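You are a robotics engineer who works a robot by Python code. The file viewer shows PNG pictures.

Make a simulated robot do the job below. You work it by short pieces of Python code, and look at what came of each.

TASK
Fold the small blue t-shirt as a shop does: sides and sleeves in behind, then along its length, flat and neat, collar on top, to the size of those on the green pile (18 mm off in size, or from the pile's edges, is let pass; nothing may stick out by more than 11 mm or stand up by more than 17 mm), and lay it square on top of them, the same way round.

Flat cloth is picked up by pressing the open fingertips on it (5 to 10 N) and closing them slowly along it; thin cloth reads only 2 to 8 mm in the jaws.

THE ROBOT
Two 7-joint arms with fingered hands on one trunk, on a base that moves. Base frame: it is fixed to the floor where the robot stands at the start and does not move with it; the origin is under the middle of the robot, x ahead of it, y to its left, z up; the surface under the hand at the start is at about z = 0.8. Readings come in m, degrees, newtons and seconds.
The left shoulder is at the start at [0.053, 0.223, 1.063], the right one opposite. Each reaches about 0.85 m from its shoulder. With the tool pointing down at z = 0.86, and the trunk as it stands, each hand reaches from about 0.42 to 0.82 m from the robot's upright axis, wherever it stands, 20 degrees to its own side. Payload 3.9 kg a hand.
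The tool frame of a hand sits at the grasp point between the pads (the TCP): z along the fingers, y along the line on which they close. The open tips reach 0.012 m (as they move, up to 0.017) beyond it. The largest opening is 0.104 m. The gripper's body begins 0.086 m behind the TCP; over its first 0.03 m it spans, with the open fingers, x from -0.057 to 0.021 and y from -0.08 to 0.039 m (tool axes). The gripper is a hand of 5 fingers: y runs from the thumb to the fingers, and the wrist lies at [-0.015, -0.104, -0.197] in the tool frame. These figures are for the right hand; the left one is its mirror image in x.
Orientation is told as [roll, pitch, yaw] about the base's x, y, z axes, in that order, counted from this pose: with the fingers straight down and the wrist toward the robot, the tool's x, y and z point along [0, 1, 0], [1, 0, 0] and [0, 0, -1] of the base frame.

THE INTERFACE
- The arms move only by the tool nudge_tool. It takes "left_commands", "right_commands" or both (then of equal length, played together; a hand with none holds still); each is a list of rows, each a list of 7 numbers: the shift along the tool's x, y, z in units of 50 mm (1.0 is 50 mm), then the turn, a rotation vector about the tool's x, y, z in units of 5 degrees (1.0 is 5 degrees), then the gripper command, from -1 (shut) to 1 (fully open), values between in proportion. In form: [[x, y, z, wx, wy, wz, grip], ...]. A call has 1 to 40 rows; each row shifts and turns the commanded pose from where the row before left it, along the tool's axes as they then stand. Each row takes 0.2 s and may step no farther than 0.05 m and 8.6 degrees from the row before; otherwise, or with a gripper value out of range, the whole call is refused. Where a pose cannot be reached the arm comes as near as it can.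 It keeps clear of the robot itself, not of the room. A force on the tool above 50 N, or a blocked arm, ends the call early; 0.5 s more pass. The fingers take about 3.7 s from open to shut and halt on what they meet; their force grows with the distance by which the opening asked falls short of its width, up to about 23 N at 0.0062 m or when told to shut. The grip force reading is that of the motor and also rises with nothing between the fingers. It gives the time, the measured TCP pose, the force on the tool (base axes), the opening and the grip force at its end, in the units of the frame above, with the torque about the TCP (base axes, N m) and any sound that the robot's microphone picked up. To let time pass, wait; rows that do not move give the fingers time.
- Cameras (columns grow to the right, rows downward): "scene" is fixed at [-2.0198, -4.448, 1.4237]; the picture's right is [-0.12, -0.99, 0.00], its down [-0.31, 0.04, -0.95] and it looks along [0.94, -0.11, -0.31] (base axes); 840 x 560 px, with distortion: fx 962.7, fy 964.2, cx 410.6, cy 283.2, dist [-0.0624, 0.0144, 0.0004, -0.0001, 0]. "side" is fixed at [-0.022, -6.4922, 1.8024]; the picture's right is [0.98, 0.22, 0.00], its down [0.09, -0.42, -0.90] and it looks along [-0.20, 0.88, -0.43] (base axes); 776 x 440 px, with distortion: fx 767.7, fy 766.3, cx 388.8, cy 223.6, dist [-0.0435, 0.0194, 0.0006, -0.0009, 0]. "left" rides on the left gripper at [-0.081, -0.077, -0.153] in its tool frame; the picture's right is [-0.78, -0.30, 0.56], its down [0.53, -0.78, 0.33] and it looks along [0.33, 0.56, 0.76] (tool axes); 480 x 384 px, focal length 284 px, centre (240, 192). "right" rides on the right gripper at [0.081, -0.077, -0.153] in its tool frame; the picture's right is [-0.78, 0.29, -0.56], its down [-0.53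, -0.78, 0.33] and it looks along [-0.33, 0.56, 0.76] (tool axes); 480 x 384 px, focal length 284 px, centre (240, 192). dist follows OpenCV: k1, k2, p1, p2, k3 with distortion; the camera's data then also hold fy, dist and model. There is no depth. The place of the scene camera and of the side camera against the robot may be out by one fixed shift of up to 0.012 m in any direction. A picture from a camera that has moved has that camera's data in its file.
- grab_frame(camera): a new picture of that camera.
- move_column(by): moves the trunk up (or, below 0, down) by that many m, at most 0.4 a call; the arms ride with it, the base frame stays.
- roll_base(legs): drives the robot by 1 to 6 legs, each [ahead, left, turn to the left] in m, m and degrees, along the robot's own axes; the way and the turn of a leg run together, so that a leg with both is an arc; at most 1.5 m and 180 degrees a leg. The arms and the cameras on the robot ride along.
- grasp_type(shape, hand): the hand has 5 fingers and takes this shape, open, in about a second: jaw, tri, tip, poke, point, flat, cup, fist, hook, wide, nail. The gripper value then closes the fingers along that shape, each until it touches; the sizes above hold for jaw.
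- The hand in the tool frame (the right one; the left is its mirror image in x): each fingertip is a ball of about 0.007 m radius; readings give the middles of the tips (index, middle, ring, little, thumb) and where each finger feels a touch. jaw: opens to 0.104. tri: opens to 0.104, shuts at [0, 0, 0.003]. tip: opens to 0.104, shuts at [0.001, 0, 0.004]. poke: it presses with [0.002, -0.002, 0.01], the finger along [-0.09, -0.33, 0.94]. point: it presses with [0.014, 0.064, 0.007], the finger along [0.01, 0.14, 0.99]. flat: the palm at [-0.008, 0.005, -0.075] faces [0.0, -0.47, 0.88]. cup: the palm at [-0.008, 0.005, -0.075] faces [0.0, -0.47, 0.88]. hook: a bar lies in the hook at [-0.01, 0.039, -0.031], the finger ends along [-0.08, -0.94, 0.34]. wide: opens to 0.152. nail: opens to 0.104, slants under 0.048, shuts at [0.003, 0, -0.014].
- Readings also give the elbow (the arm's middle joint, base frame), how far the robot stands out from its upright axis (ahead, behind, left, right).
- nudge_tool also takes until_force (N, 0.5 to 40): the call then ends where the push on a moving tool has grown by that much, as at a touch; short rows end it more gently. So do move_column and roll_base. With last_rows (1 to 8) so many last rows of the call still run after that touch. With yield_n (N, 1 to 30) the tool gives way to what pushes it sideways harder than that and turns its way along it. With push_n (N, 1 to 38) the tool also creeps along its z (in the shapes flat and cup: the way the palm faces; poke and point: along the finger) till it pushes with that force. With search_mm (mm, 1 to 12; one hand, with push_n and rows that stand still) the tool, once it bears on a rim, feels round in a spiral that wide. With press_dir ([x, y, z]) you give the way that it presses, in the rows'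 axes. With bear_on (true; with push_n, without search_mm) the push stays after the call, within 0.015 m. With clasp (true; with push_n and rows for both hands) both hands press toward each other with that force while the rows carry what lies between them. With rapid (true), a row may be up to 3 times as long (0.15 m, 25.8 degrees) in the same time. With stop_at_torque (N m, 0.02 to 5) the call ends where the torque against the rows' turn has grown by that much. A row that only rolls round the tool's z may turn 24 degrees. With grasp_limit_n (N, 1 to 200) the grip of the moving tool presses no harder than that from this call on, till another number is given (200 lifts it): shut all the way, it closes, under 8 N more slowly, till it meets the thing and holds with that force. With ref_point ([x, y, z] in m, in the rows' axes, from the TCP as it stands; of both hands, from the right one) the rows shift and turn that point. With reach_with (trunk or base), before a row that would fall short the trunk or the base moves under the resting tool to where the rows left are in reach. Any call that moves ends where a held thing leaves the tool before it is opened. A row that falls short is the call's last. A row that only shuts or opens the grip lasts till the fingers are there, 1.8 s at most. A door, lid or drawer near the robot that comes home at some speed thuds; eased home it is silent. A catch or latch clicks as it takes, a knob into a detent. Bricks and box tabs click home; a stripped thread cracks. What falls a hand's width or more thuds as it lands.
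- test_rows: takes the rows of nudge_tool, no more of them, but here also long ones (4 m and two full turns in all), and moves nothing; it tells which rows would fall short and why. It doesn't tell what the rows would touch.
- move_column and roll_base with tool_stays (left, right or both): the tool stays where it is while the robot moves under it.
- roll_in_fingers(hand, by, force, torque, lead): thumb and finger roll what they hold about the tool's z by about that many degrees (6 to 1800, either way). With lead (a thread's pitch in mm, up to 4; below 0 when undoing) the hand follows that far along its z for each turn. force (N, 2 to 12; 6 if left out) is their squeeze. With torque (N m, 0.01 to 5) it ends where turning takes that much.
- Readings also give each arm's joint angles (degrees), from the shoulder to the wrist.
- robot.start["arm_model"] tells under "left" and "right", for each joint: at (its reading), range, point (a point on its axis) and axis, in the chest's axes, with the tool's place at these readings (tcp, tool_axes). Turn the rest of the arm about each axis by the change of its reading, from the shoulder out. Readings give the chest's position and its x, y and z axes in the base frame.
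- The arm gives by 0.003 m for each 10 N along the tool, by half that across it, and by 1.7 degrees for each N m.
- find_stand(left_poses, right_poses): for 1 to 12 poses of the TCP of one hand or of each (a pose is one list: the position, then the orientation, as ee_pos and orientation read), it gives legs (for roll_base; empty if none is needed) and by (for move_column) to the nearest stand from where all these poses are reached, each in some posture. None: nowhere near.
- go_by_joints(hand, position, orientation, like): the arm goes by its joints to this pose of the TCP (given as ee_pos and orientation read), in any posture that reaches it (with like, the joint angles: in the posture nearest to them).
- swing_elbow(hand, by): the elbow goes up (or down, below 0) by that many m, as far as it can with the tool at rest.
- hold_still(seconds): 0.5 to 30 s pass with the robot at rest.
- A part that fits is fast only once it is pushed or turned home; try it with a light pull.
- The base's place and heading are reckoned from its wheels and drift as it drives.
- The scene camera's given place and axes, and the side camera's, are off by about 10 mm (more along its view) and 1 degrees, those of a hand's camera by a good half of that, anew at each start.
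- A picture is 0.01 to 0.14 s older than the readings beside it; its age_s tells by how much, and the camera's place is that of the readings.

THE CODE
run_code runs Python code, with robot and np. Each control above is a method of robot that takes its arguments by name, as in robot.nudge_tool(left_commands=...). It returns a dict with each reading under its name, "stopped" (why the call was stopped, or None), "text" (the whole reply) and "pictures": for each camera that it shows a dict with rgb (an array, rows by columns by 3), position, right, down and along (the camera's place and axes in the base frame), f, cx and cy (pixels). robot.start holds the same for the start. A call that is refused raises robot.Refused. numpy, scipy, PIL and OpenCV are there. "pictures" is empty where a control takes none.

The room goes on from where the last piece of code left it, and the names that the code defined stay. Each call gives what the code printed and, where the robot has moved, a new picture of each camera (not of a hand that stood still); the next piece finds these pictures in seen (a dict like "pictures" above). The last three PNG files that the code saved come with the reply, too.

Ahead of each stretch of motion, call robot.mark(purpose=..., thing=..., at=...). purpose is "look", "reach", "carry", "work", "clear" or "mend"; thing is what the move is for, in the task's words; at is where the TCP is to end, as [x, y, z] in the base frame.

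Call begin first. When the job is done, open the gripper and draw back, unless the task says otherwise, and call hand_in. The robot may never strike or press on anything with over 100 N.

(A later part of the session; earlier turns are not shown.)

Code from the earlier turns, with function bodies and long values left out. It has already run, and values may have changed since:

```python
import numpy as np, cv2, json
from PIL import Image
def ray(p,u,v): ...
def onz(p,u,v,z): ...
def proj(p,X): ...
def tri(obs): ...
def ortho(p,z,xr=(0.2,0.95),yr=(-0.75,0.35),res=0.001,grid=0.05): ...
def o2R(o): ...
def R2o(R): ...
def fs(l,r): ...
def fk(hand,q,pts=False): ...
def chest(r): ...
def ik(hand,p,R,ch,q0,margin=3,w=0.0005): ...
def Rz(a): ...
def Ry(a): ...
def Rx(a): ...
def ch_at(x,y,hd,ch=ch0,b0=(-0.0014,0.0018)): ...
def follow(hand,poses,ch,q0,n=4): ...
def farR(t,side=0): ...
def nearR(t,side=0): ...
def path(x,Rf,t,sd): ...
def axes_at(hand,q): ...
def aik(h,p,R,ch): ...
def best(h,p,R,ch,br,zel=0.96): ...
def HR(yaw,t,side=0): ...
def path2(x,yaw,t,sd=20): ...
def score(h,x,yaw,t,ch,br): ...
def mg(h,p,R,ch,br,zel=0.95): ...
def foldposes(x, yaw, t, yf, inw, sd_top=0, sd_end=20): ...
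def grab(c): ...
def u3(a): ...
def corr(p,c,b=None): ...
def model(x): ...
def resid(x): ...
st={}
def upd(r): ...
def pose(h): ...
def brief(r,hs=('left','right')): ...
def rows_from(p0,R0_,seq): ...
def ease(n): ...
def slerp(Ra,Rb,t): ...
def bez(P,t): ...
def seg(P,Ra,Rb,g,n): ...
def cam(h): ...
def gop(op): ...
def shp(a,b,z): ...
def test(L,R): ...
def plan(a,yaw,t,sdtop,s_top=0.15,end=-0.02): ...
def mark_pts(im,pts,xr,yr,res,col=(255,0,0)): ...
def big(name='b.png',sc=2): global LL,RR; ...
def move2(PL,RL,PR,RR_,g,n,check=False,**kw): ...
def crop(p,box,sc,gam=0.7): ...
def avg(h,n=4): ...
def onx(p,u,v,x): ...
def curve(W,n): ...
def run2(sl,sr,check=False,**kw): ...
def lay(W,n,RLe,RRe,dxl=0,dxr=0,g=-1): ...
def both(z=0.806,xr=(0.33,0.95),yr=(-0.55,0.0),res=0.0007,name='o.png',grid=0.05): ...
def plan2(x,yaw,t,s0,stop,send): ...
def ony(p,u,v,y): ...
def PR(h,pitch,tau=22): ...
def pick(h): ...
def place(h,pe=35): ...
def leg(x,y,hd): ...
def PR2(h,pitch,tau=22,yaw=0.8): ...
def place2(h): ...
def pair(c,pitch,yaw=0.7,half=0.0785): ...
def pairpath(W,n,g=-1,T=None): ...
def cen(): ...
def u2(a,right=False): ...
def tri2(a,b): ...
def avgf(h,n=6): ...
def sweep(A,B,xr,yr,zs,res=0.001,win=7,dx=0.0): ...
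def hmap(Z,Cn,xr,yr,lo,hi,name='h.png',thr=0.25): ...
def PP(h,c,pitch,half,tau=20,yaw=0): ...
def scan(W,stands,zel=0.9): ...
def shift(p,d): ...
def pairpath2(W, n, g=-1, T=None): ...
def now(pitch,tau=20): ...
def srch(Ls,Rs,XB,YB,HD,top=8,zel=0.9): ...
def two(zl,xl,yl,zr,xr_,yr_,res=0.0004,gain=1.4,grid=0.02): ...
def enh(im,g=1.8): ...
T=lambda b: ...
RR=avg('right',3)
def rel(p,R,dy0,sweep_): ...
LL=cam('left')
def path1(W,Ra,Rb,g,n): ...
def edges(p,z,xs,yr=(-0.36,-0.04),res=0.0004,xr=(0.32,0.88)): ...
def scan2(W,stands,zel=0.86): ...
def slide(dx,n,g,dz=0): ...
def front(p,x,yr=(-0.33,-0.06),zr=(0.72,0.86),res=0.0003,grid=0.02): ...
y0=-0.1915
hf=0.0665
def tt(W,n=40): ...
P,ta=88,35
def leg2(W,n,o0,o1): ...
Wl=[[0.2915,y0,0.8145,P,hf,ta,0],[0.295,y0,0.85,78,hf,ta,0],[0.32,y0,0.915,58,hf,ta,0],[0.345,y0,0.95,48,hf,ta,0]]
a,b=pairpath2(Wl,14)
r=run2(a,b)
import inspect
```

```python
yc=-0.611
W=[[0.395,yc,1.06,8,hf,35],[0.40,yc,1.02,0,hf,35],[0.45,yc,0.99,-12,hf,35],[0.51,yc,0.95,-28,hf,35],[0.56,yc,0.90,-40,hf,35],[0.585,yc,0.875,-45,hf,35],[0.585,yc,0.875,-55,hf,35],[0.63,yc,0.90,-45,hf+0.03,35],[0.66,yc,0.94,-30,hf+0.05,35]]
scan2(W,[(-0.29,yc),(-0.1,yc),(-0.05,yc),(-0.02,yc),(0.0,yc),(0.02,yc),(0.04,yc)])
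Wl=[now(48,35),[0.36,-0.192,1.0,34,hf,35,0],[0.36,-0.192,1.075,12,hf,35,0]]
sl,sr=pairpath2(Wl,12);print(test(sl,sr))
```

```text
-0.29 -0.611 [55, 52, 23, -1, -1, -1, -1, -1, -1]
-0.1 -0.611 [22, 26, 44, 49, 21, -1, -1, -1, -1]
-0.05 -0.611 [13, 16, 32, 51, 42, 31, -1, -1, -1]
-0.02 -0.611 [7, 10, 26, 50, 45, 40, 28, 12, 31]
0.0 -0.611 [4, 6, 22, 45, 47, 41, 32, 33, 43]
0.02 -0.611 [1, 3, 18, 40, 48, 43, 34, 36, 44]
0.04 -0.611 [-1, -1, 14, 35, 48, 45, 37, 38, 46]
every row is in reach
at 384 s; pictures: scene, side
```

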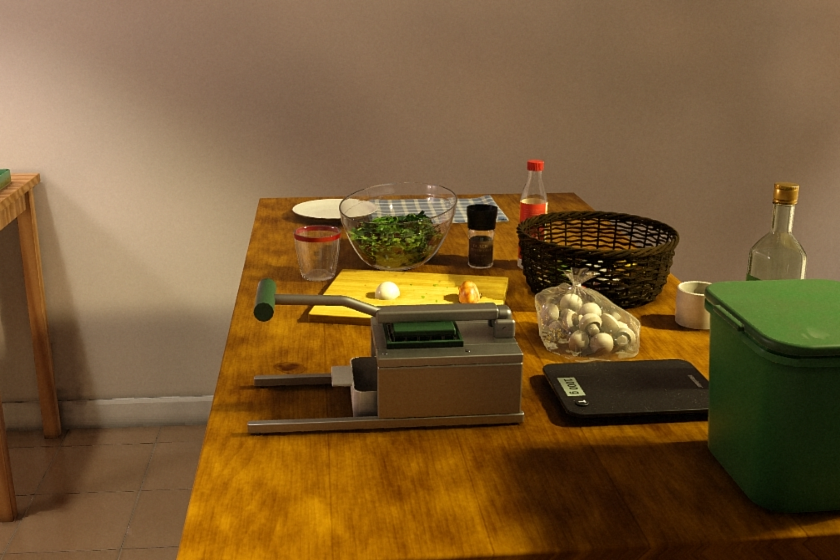

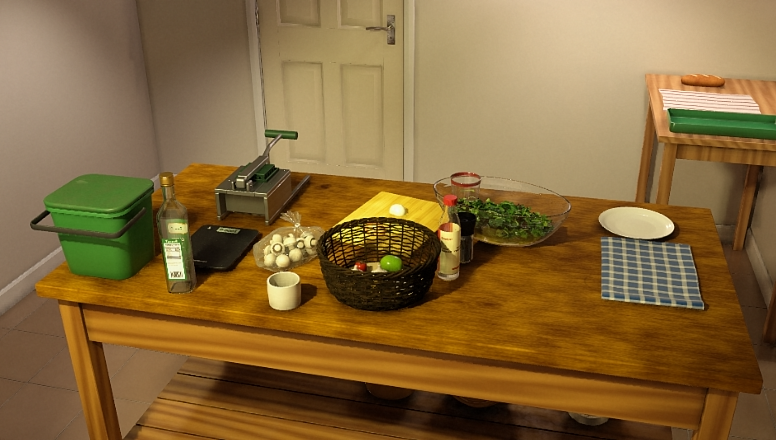

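```python
robot.mark(purpose='carry',thing='folded blue t-shirt',at=[0.36,-0.192,1.07])
Wl=[now(48,35),[0.362,-0.192,1.0,34,0.0669,35,0],[0.36,-0.192,1.07,12,0.0669,35,0]]
sl,sr=pairpath2(Wl,14);r=run2(sl,sr);big()
```

```text
t 388.2 stopped None
  left [0.36, -0.1254, 1.0703] [-35.2, -11.9, 0.1] F [0.8, -0.3, -1.4] op 0.0055 gf 23.4 q [96.7, 30.8, -61.0, 79.1, 68.8, -59.5, 55.2] el [0.021, 0.181, 1.065]
  right [0.3599, -0.2579, 1.0702] [34.9, -12.2, 0.2] F [-0.6, -0.8, -2.4] op 0.0008 gf 22.5 q [99.5, 31.2, -65.9, 78.9, 70.7, -56.8, 56.6] el [0.019, -0.572, 1.077]
  | left joints allow a turn about the tool's z of: [80.0, -90.0]
  | right joints allow a turn about the tool's z of: [90.0, -80.0]
at 389 s; pictures: scene, right, left, side, b.png
```

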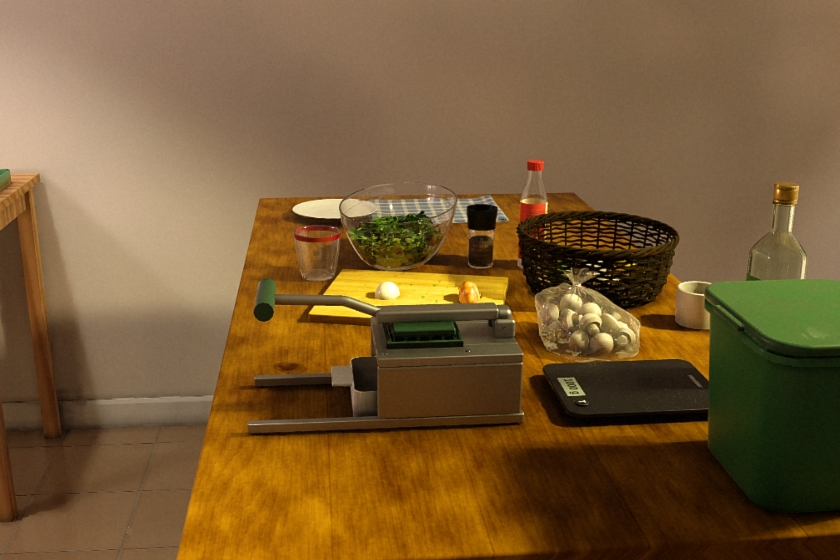

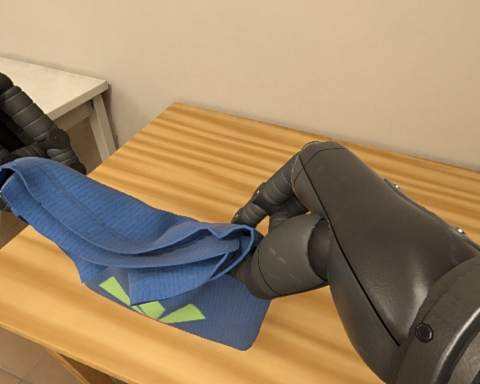

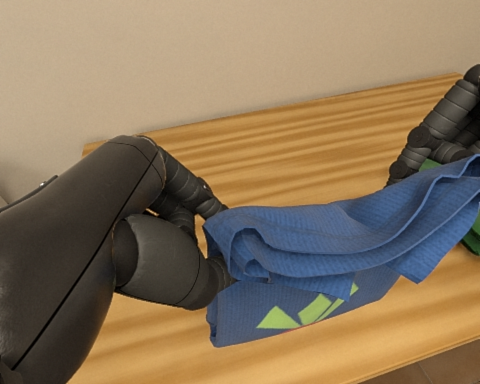

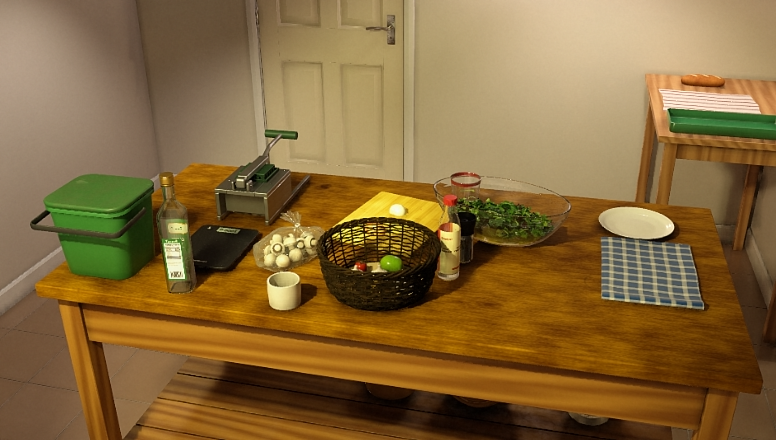

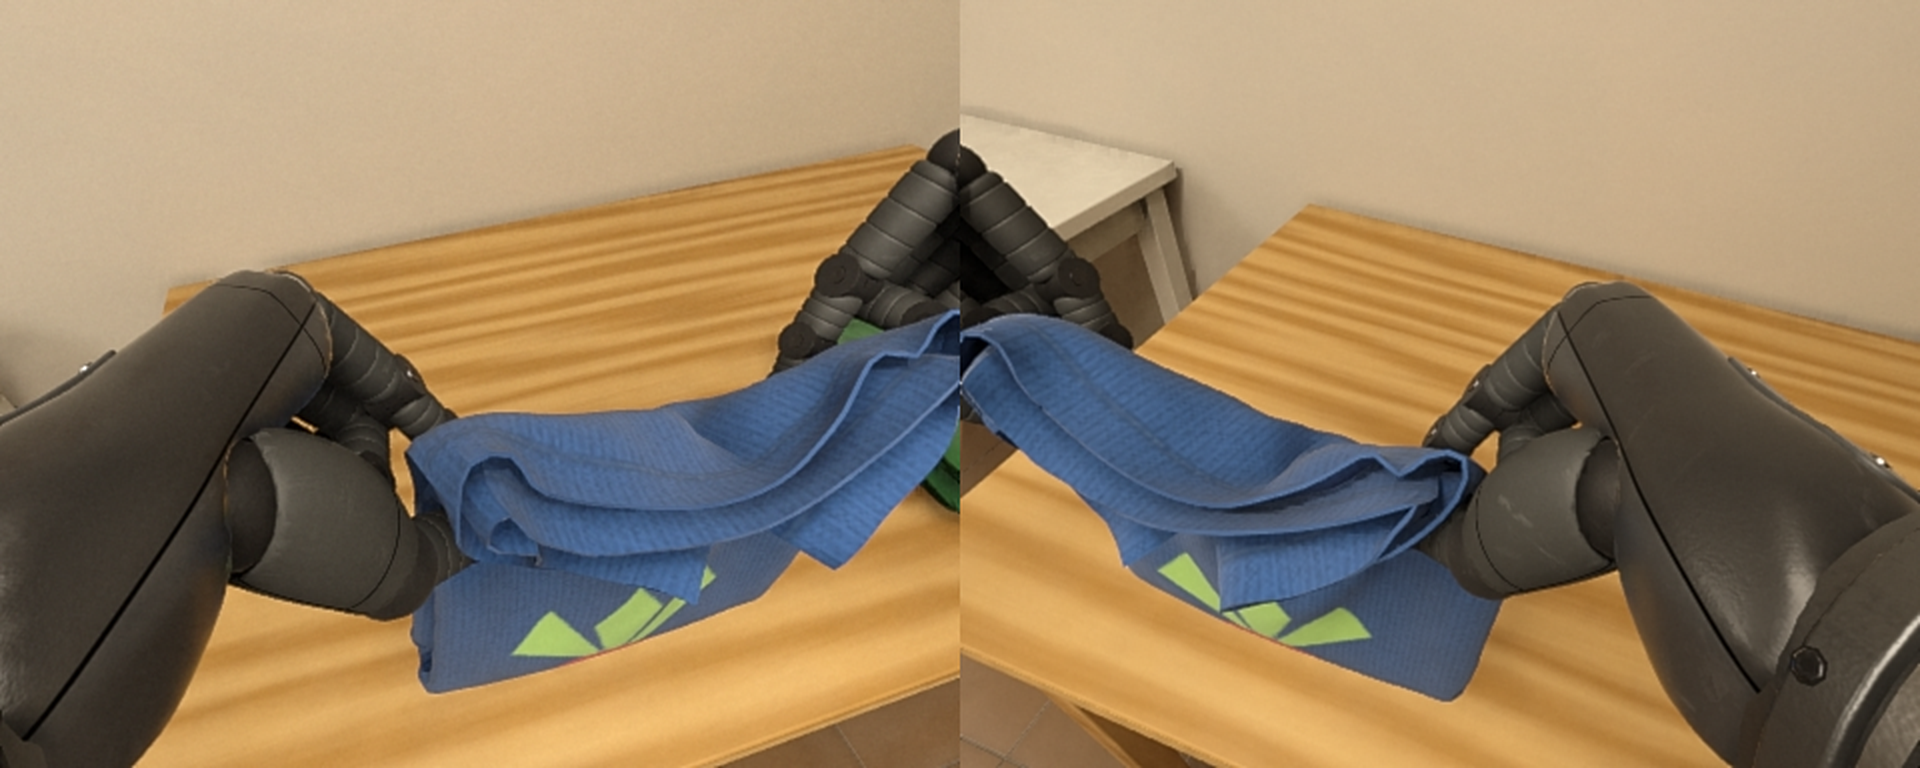

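```python
for a,b in [((513,655),(1158,567)),((552,612),(1186,553)),((697,603),(1127,568)),((836,569),(1224,609))]:
    print(tri2(a,b))
Image.fromarray(np.hstack([LL['rgb'][250:370,190:430],RR['rgb'][250:370,60:300]])).resize((1920,480),Image.LANCZOS).save('c.png')
```

```text
(array([ 0.3425, -0.1342,  0.9802]), np.float64(0.0017))
(array([ 0.3453, -0.1522,  0.9992]), np.float64(0.0009))
(array([ 0.3063, -0.1771,  1.0672]), np.float64(0.0007))
(array([ 0.3011, -0.2136,  1.0743]), np.float64(0.0013))
at 389 s; pictures: c.png
```

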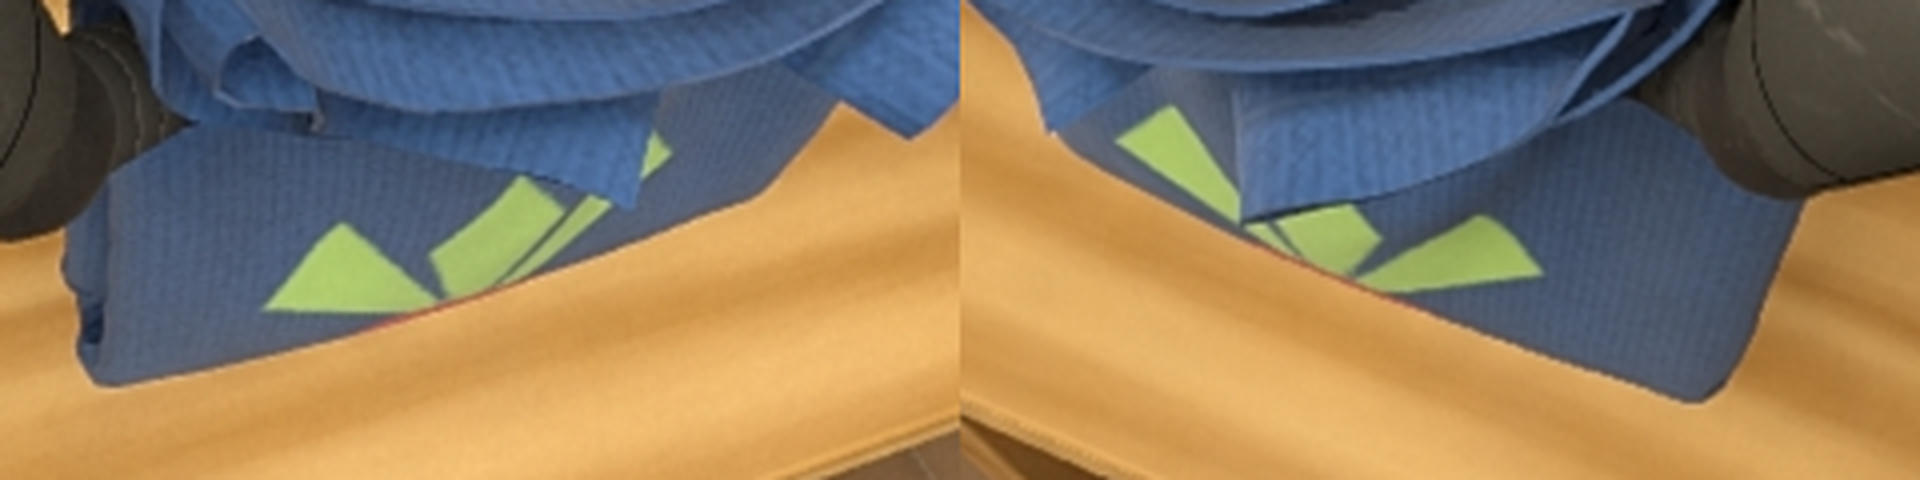

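```python
robot.mark(purpose='carry',thing='folded blue t-shirt',at=[0.396,-0.611,1.07])
r=robot.roll_base(legs=[leg(-0.29,-0.610,0)]);brief(r);print(st['robot x, y, heading']);big()
two(0.842,(0.3,0.75),(-0.82,-0.40),0.842,(0.3,0.75),(-0.82,-0.40),res=0.0005)
```

```text
t 391.7 stopped None
  left [0.3946, -0.5298, 1.07] [-35.1, -11.9, 0.4] F [0.9, -0.5, -1.8] op 0.0055 gf 22.9 q [96.7, 30.9, -61.0, 79.2, 68.8, -59.5, 55.3] el [0.054, -0.224, 1.065]
  right [0.3957, -0.6625, 1.0701] [34.9, -12.2, 0.5] F [-0.7, -1.2, -2.4] op 0.0008 gf 23.3 q [99.5, 31.2, -65.9, 78.9, 70.7, -56.8, 56.6] el [0.056, -0.978, 1.077]
[-0.289, -0.5987, 0.1]
at 392 s; pictures: scene, right, left, side, b.png, o.png
```

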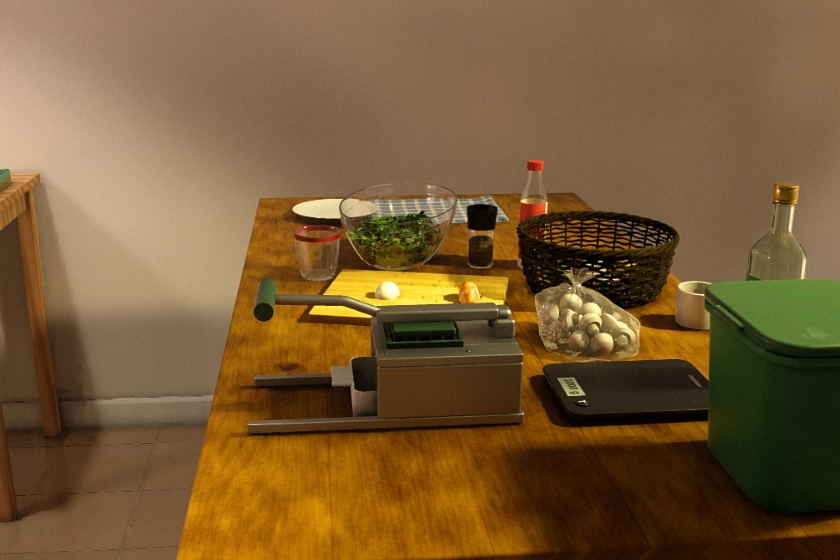

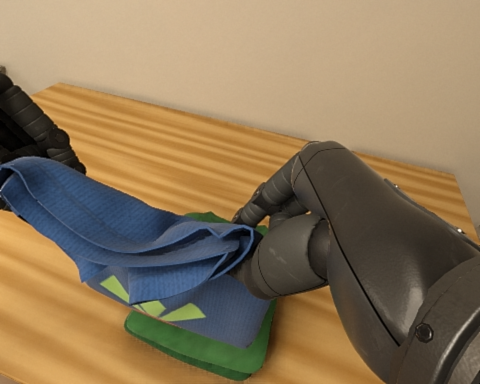

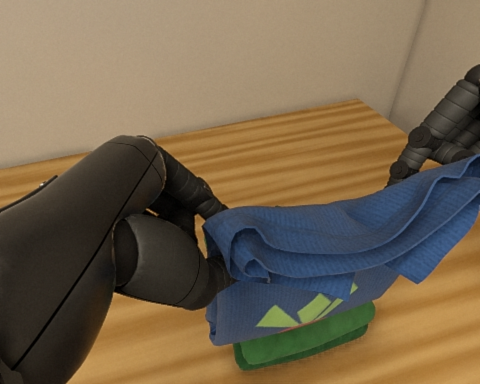

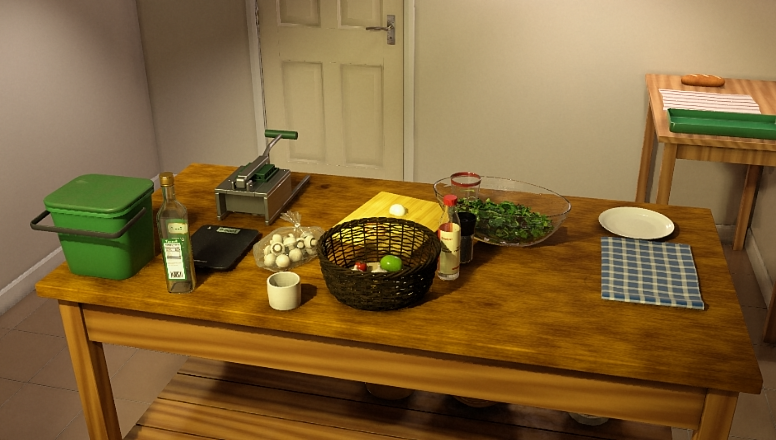

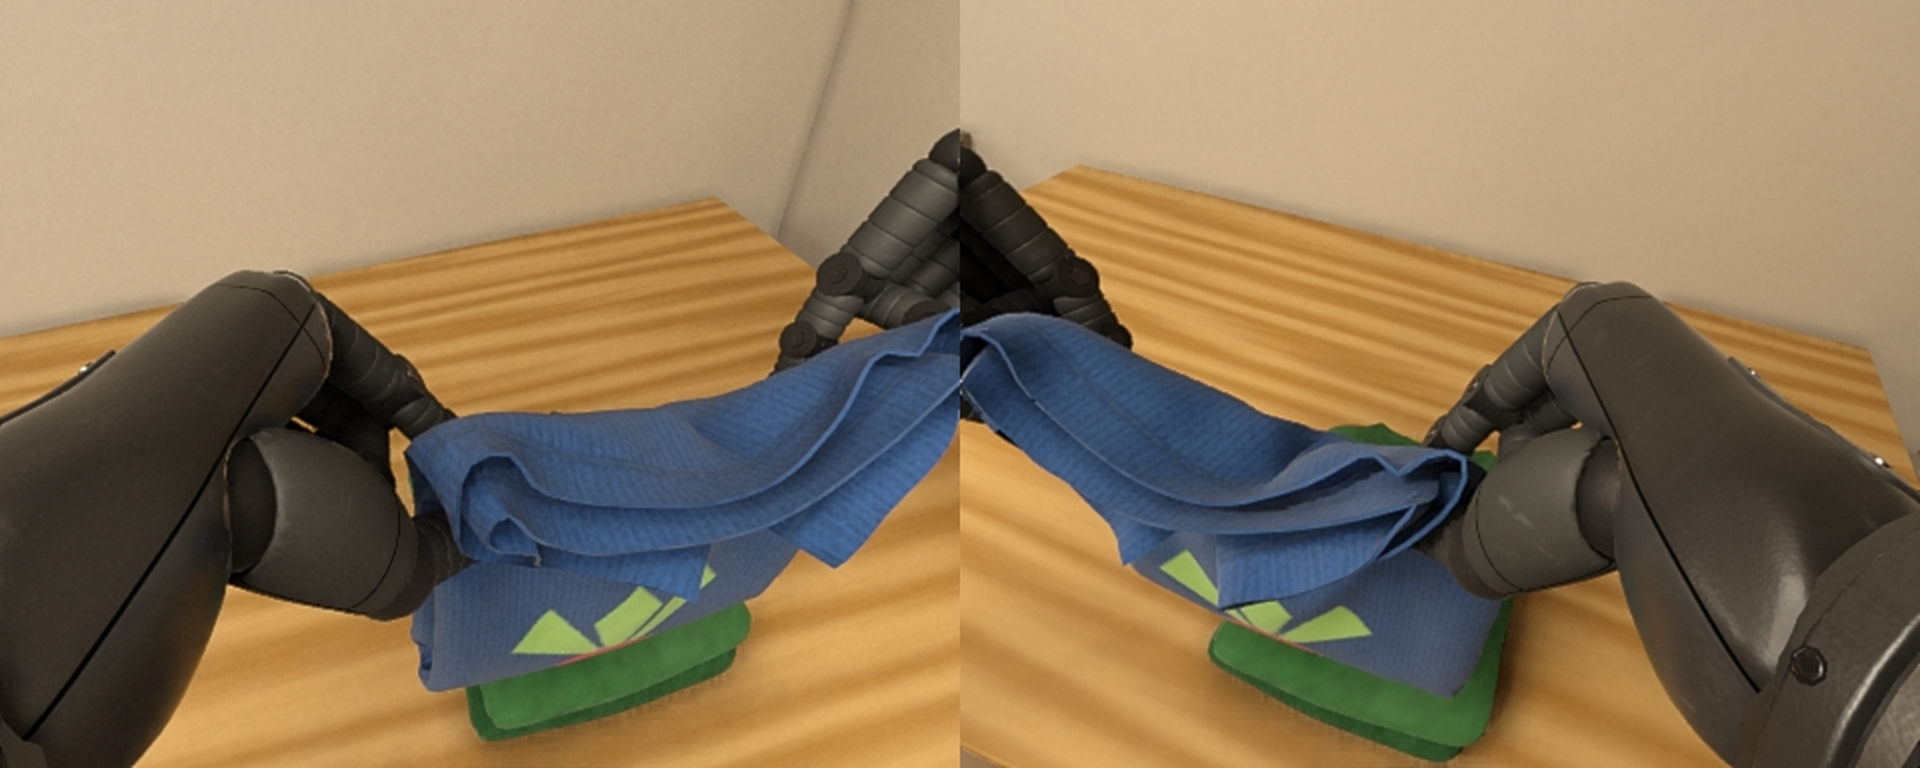

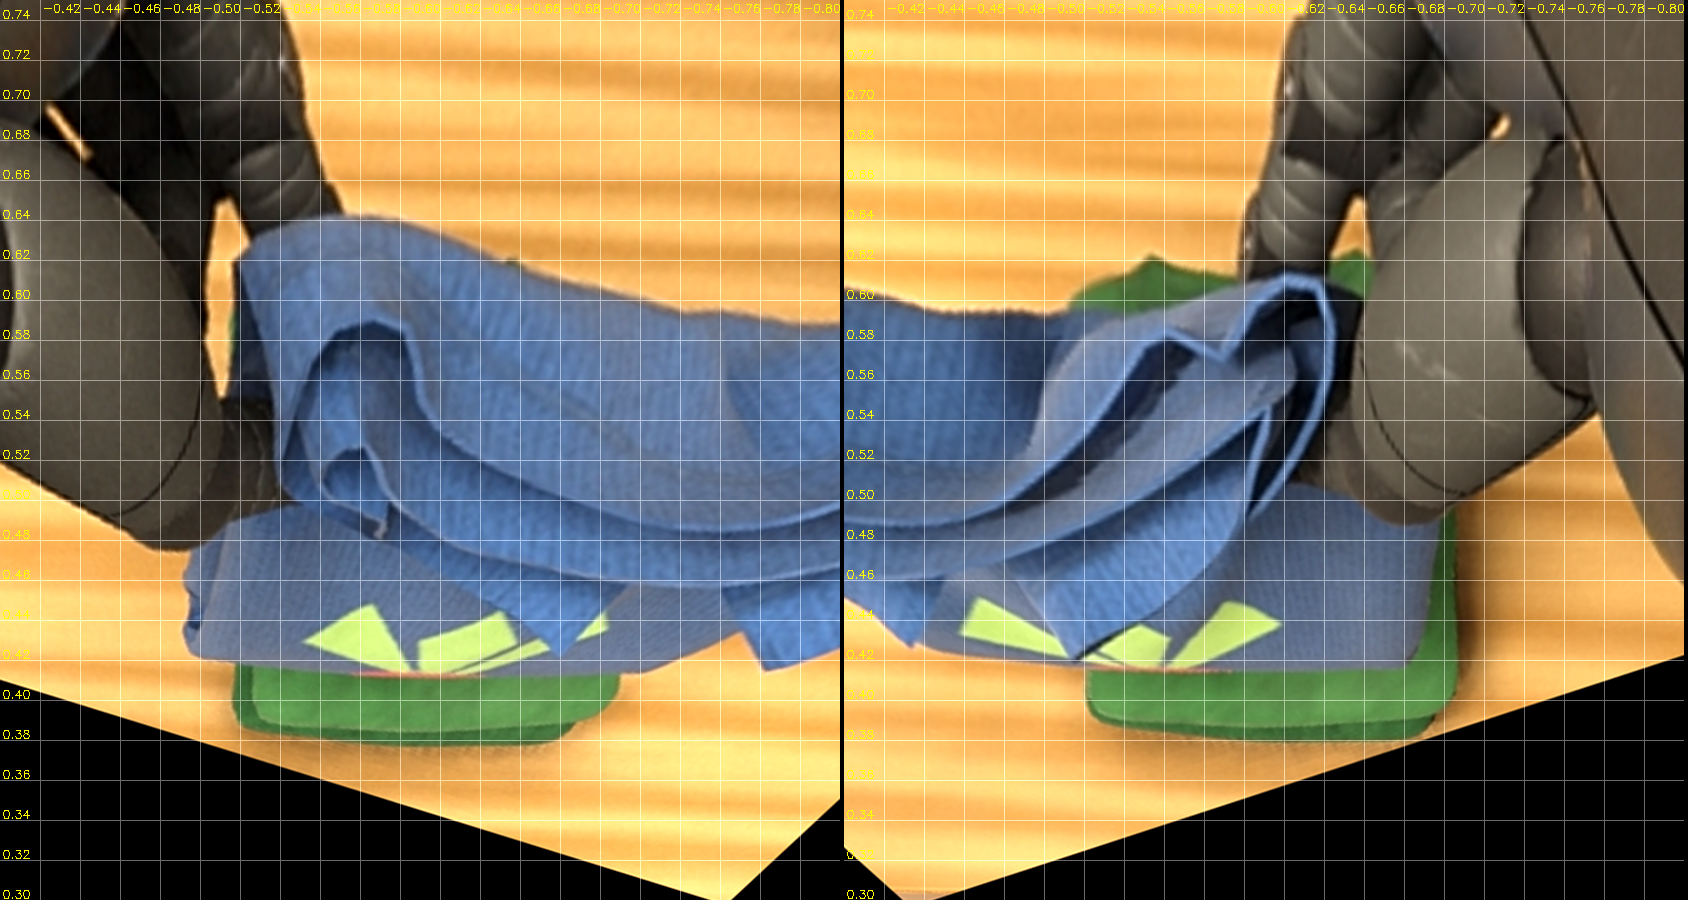

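```python
robot.mark(purpose='carry',thing='folded blue t-shirt onto the green pile',at=[0.452,-0.612,1.0])
hh=0.0667
W1=[now(12,35),[0.384,-0.613,1.05,7,hh,35,1.5],[0.386,-0.615,1.025,2,hh,35,2],[0.415,-0.614,1.011,-5,hh,35,2],[0.452,-0.612,0.998,-12,hh,35,2]]
sl,sr=pairpath2(W1,18);r=run2(sl,sr);big()
two(0.842,(0.3,0.75),(-0.82,-0.40),0.842,(0.3,0.75),(-0.82,-0.40),res=0.0005)
```

```text
t 396.6 stopped None
  left [0.4497, -0.544, 0.9983] [-35.2, 11.9, 1.9] F [1.2, -0.7, -1.7] op 0.0055 gf 23.2 q [101.0, 9.0, -59.5, 31.6, 80.7, -70.7, 35.8] el [0.09, -0.343, 1.088]
  right [0.4565, -0.6781, 0.9982] [34.7, 11.7, 1.7] F [-0.7, -1.8, -1.9] op 0.0008 gf 23.6 q [104.5, 6.2, -62.3, 18.2, 88.2, -71.3, 22.8] el [0.091, -0.841, 1.107]
  | left joints allow a turn about the tool's z of: [30.0, -20.0]
  | right joints allow a turn about the tool's z of: [0.0, -10.0]
at 397 s; pictures: scene, right, left, side, b.png, o.png
```

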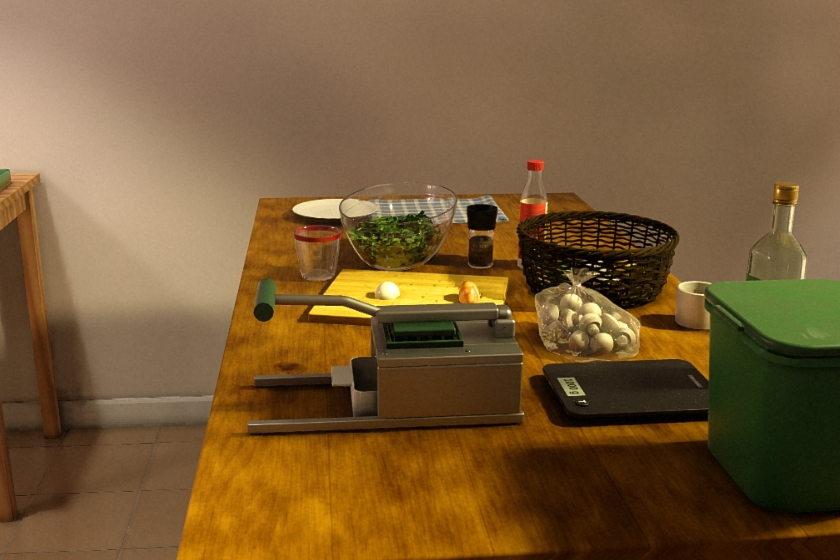

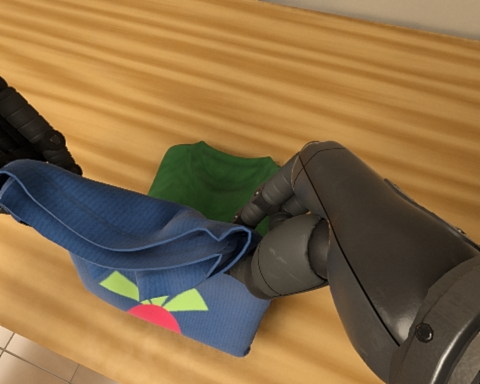

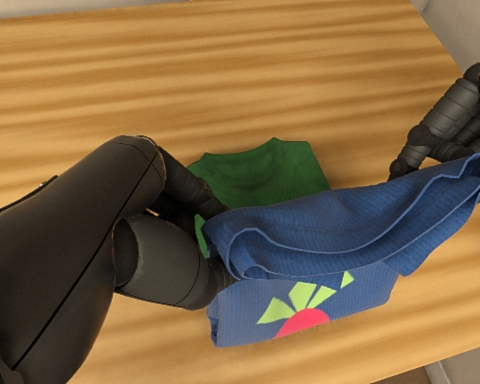

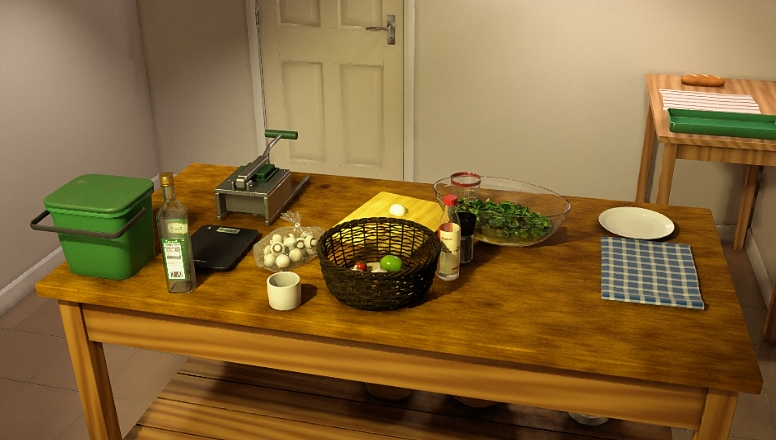

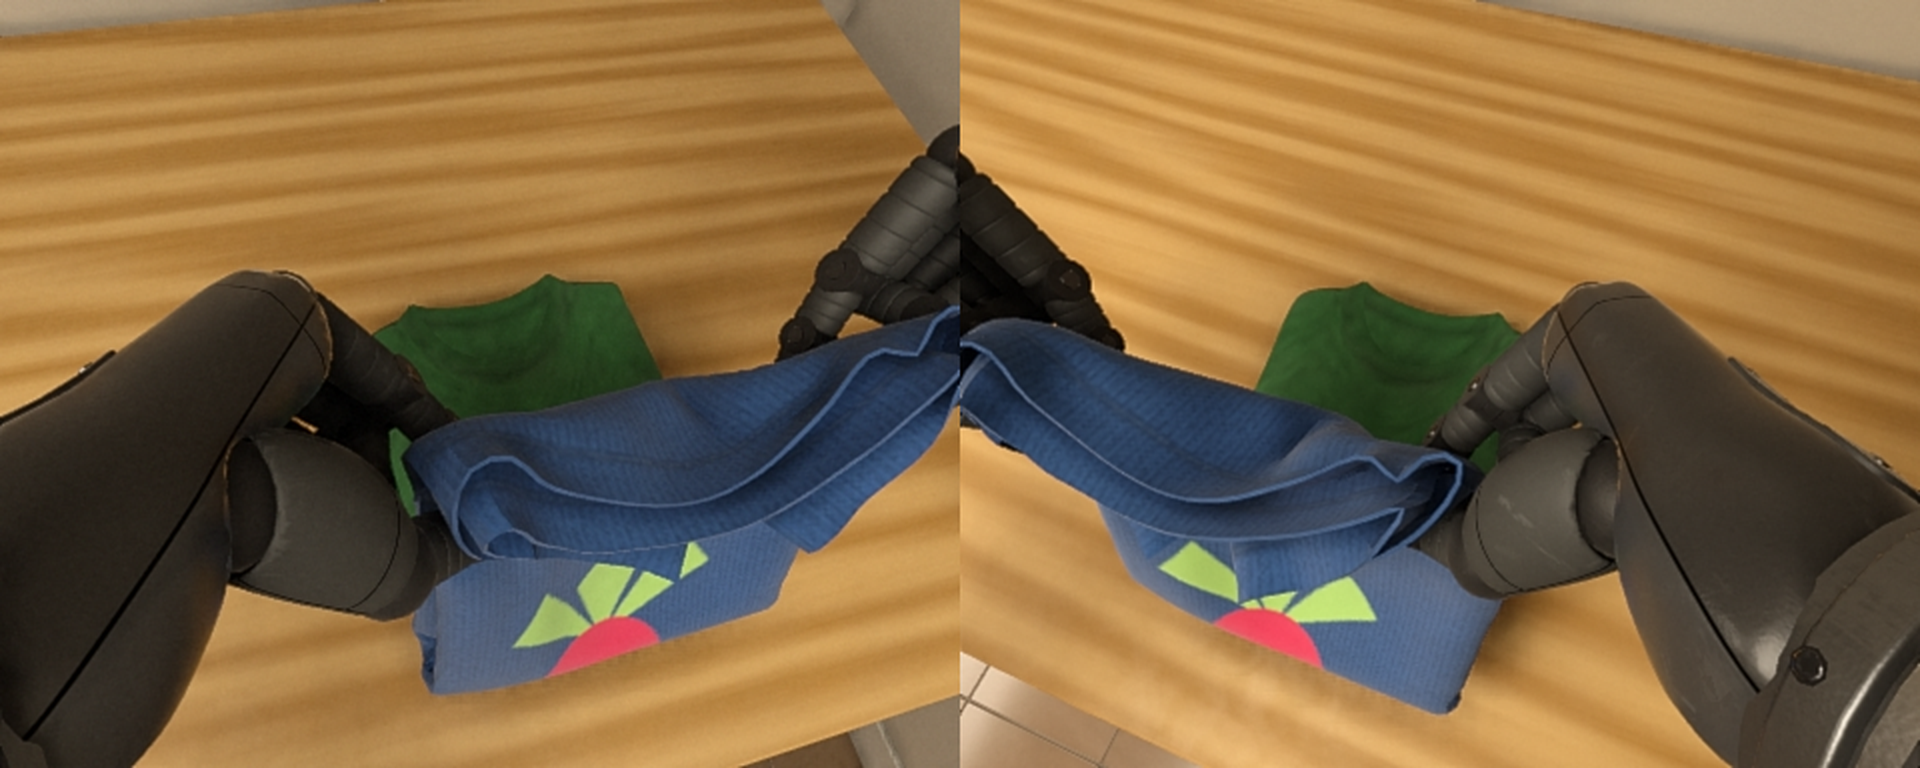

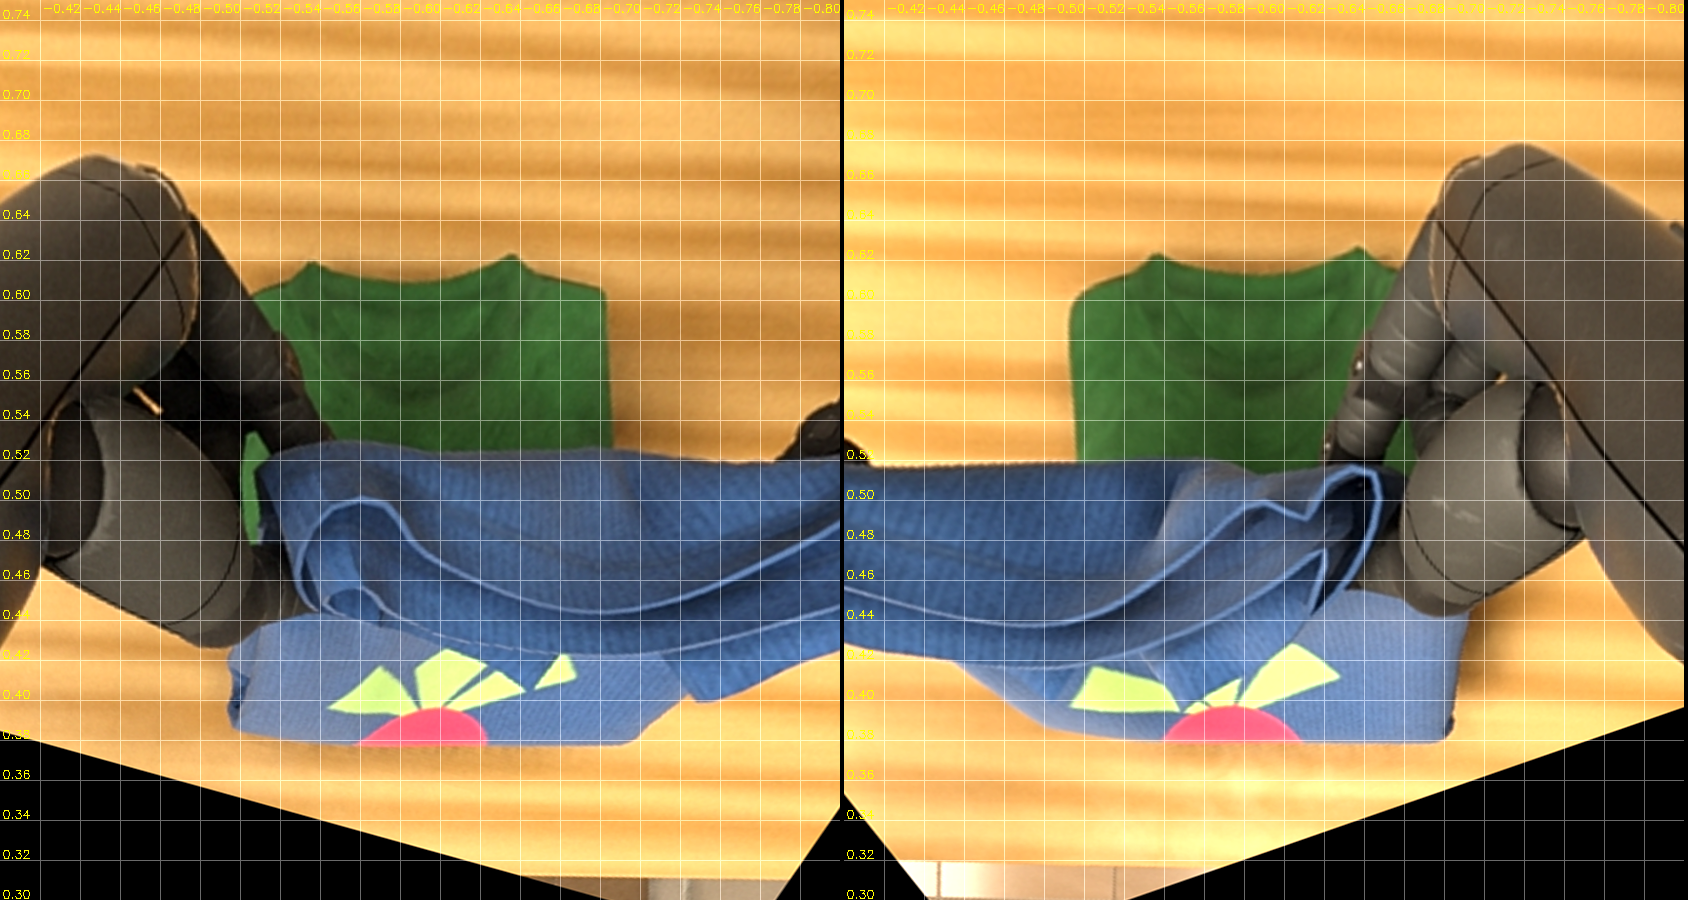

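```python
for nm,a,b in [('pk L',(412,305),(1365,282)),('pk R',(549,274),(1498,313)),('leaf',(513,647),(1158,568)),('leaf2',(549,594),(1193,541)),('cl',(433,693),(1135,580)),('cr',(775,607),(1450,713)),('redL',(549,676),(1212,624)),('redR',(661,641),(1323,667))]:
    print(nm,tri2(a,b))
print(LL['position'],RR['position'])
Image.fromarray(np.hstack([LL['rgb'][250:370,190:430],RR['rgb'][250:370,60:300]])).resize((1920,480),Image.LANCZOS).save('c.png')
```

```text
pk L (array([ 0.6214, -0.5564,  0.8413]), np.float64(0.0017))
pk R (array([ 0.624 , -0.6571,  0.8428]), np.float64(0.0015))
leaf (array([ 0.4003, -0.5557,  0.9206]), np.float64(0.0009))
leaf2 (array([ 0.4162, -0.5736,  0.9368]), np.float64(0.0012))
cl (array([ 0.3881, -0.5182,  0.8678]), np.float64(0.0003))
cr (array([ 0.3816, -0.7019,  0.8647]), np.float64(0.0023))
redL (array([ 0.3821, -0.5734,  0.8769]), np.float64(0.0011))
redR (array([ 0.3816, -0.6344,  0.8694]), np.float64(0.0012))
[ 0.41058814 -0.52903697  1.17836943] [ 0.4178756  -0.70047699  1.18822111]
at 397 s; pictures: c.png
```

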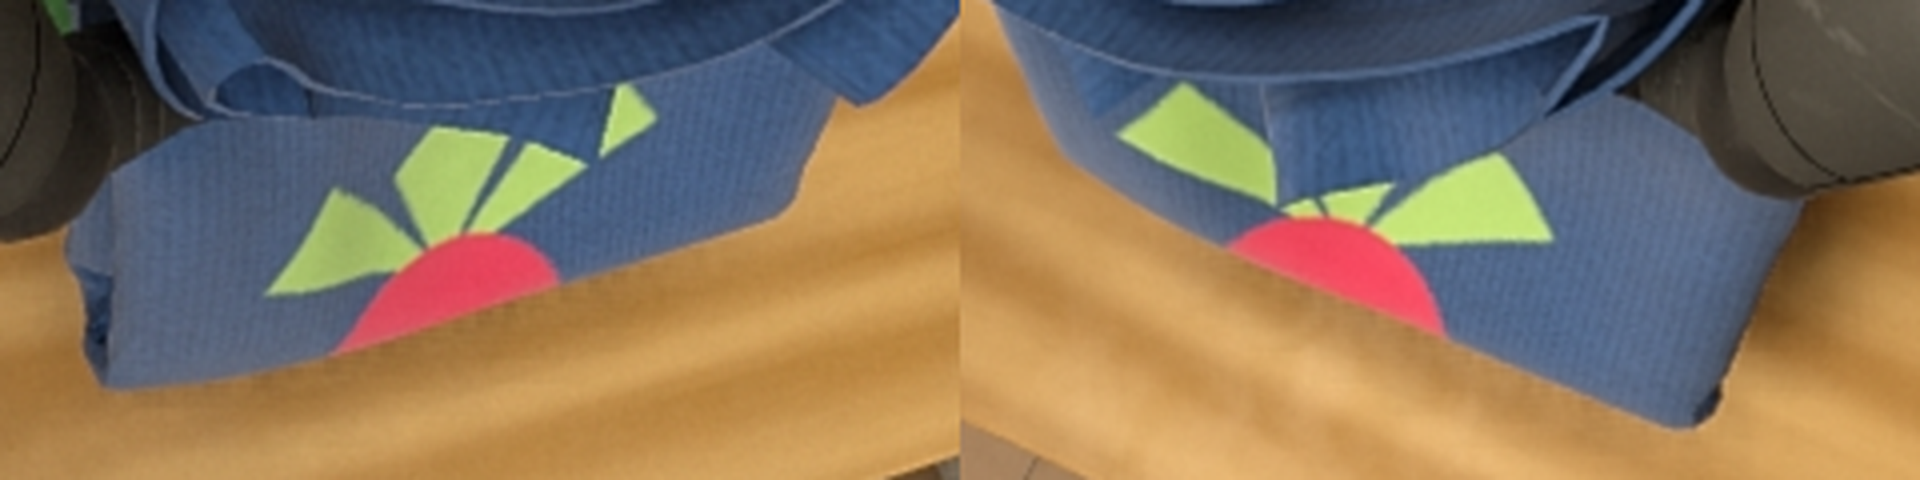

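```python
robot.mark(purpose='carry',thing='folded blue t-shirt onto the green pile',at=[0.453,-0.611,0.998])
r=robot.roll_base(legs=[leg(0.015,-0.608,0.1)],tool_stays='both');brief(r);print(st['robot x, y, heading']);big()
two(0.842,(0.3,0.75),(-0.82,-0.40),0.842,(0.3,0.75),(-0.82,-0.40),res=0.0005)
```

```text
t 403.9 stopped None
  left [0.4472, -0.5411, 0.998] [-35.2, 11.9, 1.8] F [1.5, -0.6, -1.9] op 0.0055 gf 23.2 q [90.6, 47.9, -57.8, 125.9, 79.2, -80.3, 92.9] el [0.298, -0.152, 1.0419]
  right [0.4529, -0.6747, 0.998] [35.2, 12.1, 2.0] F [-0.6, -2.0, -1.7] op 0.0008 gf 22.9 q [95.6, 50.2, -64.3, 123.3, 83.6, -74.4, 87.5] el [0.293, -1.07, 1.061]
[0.0153, -0.6049, 0.1]
at 404 s; pictures: scene, right, left, side, b.png, o.png
```

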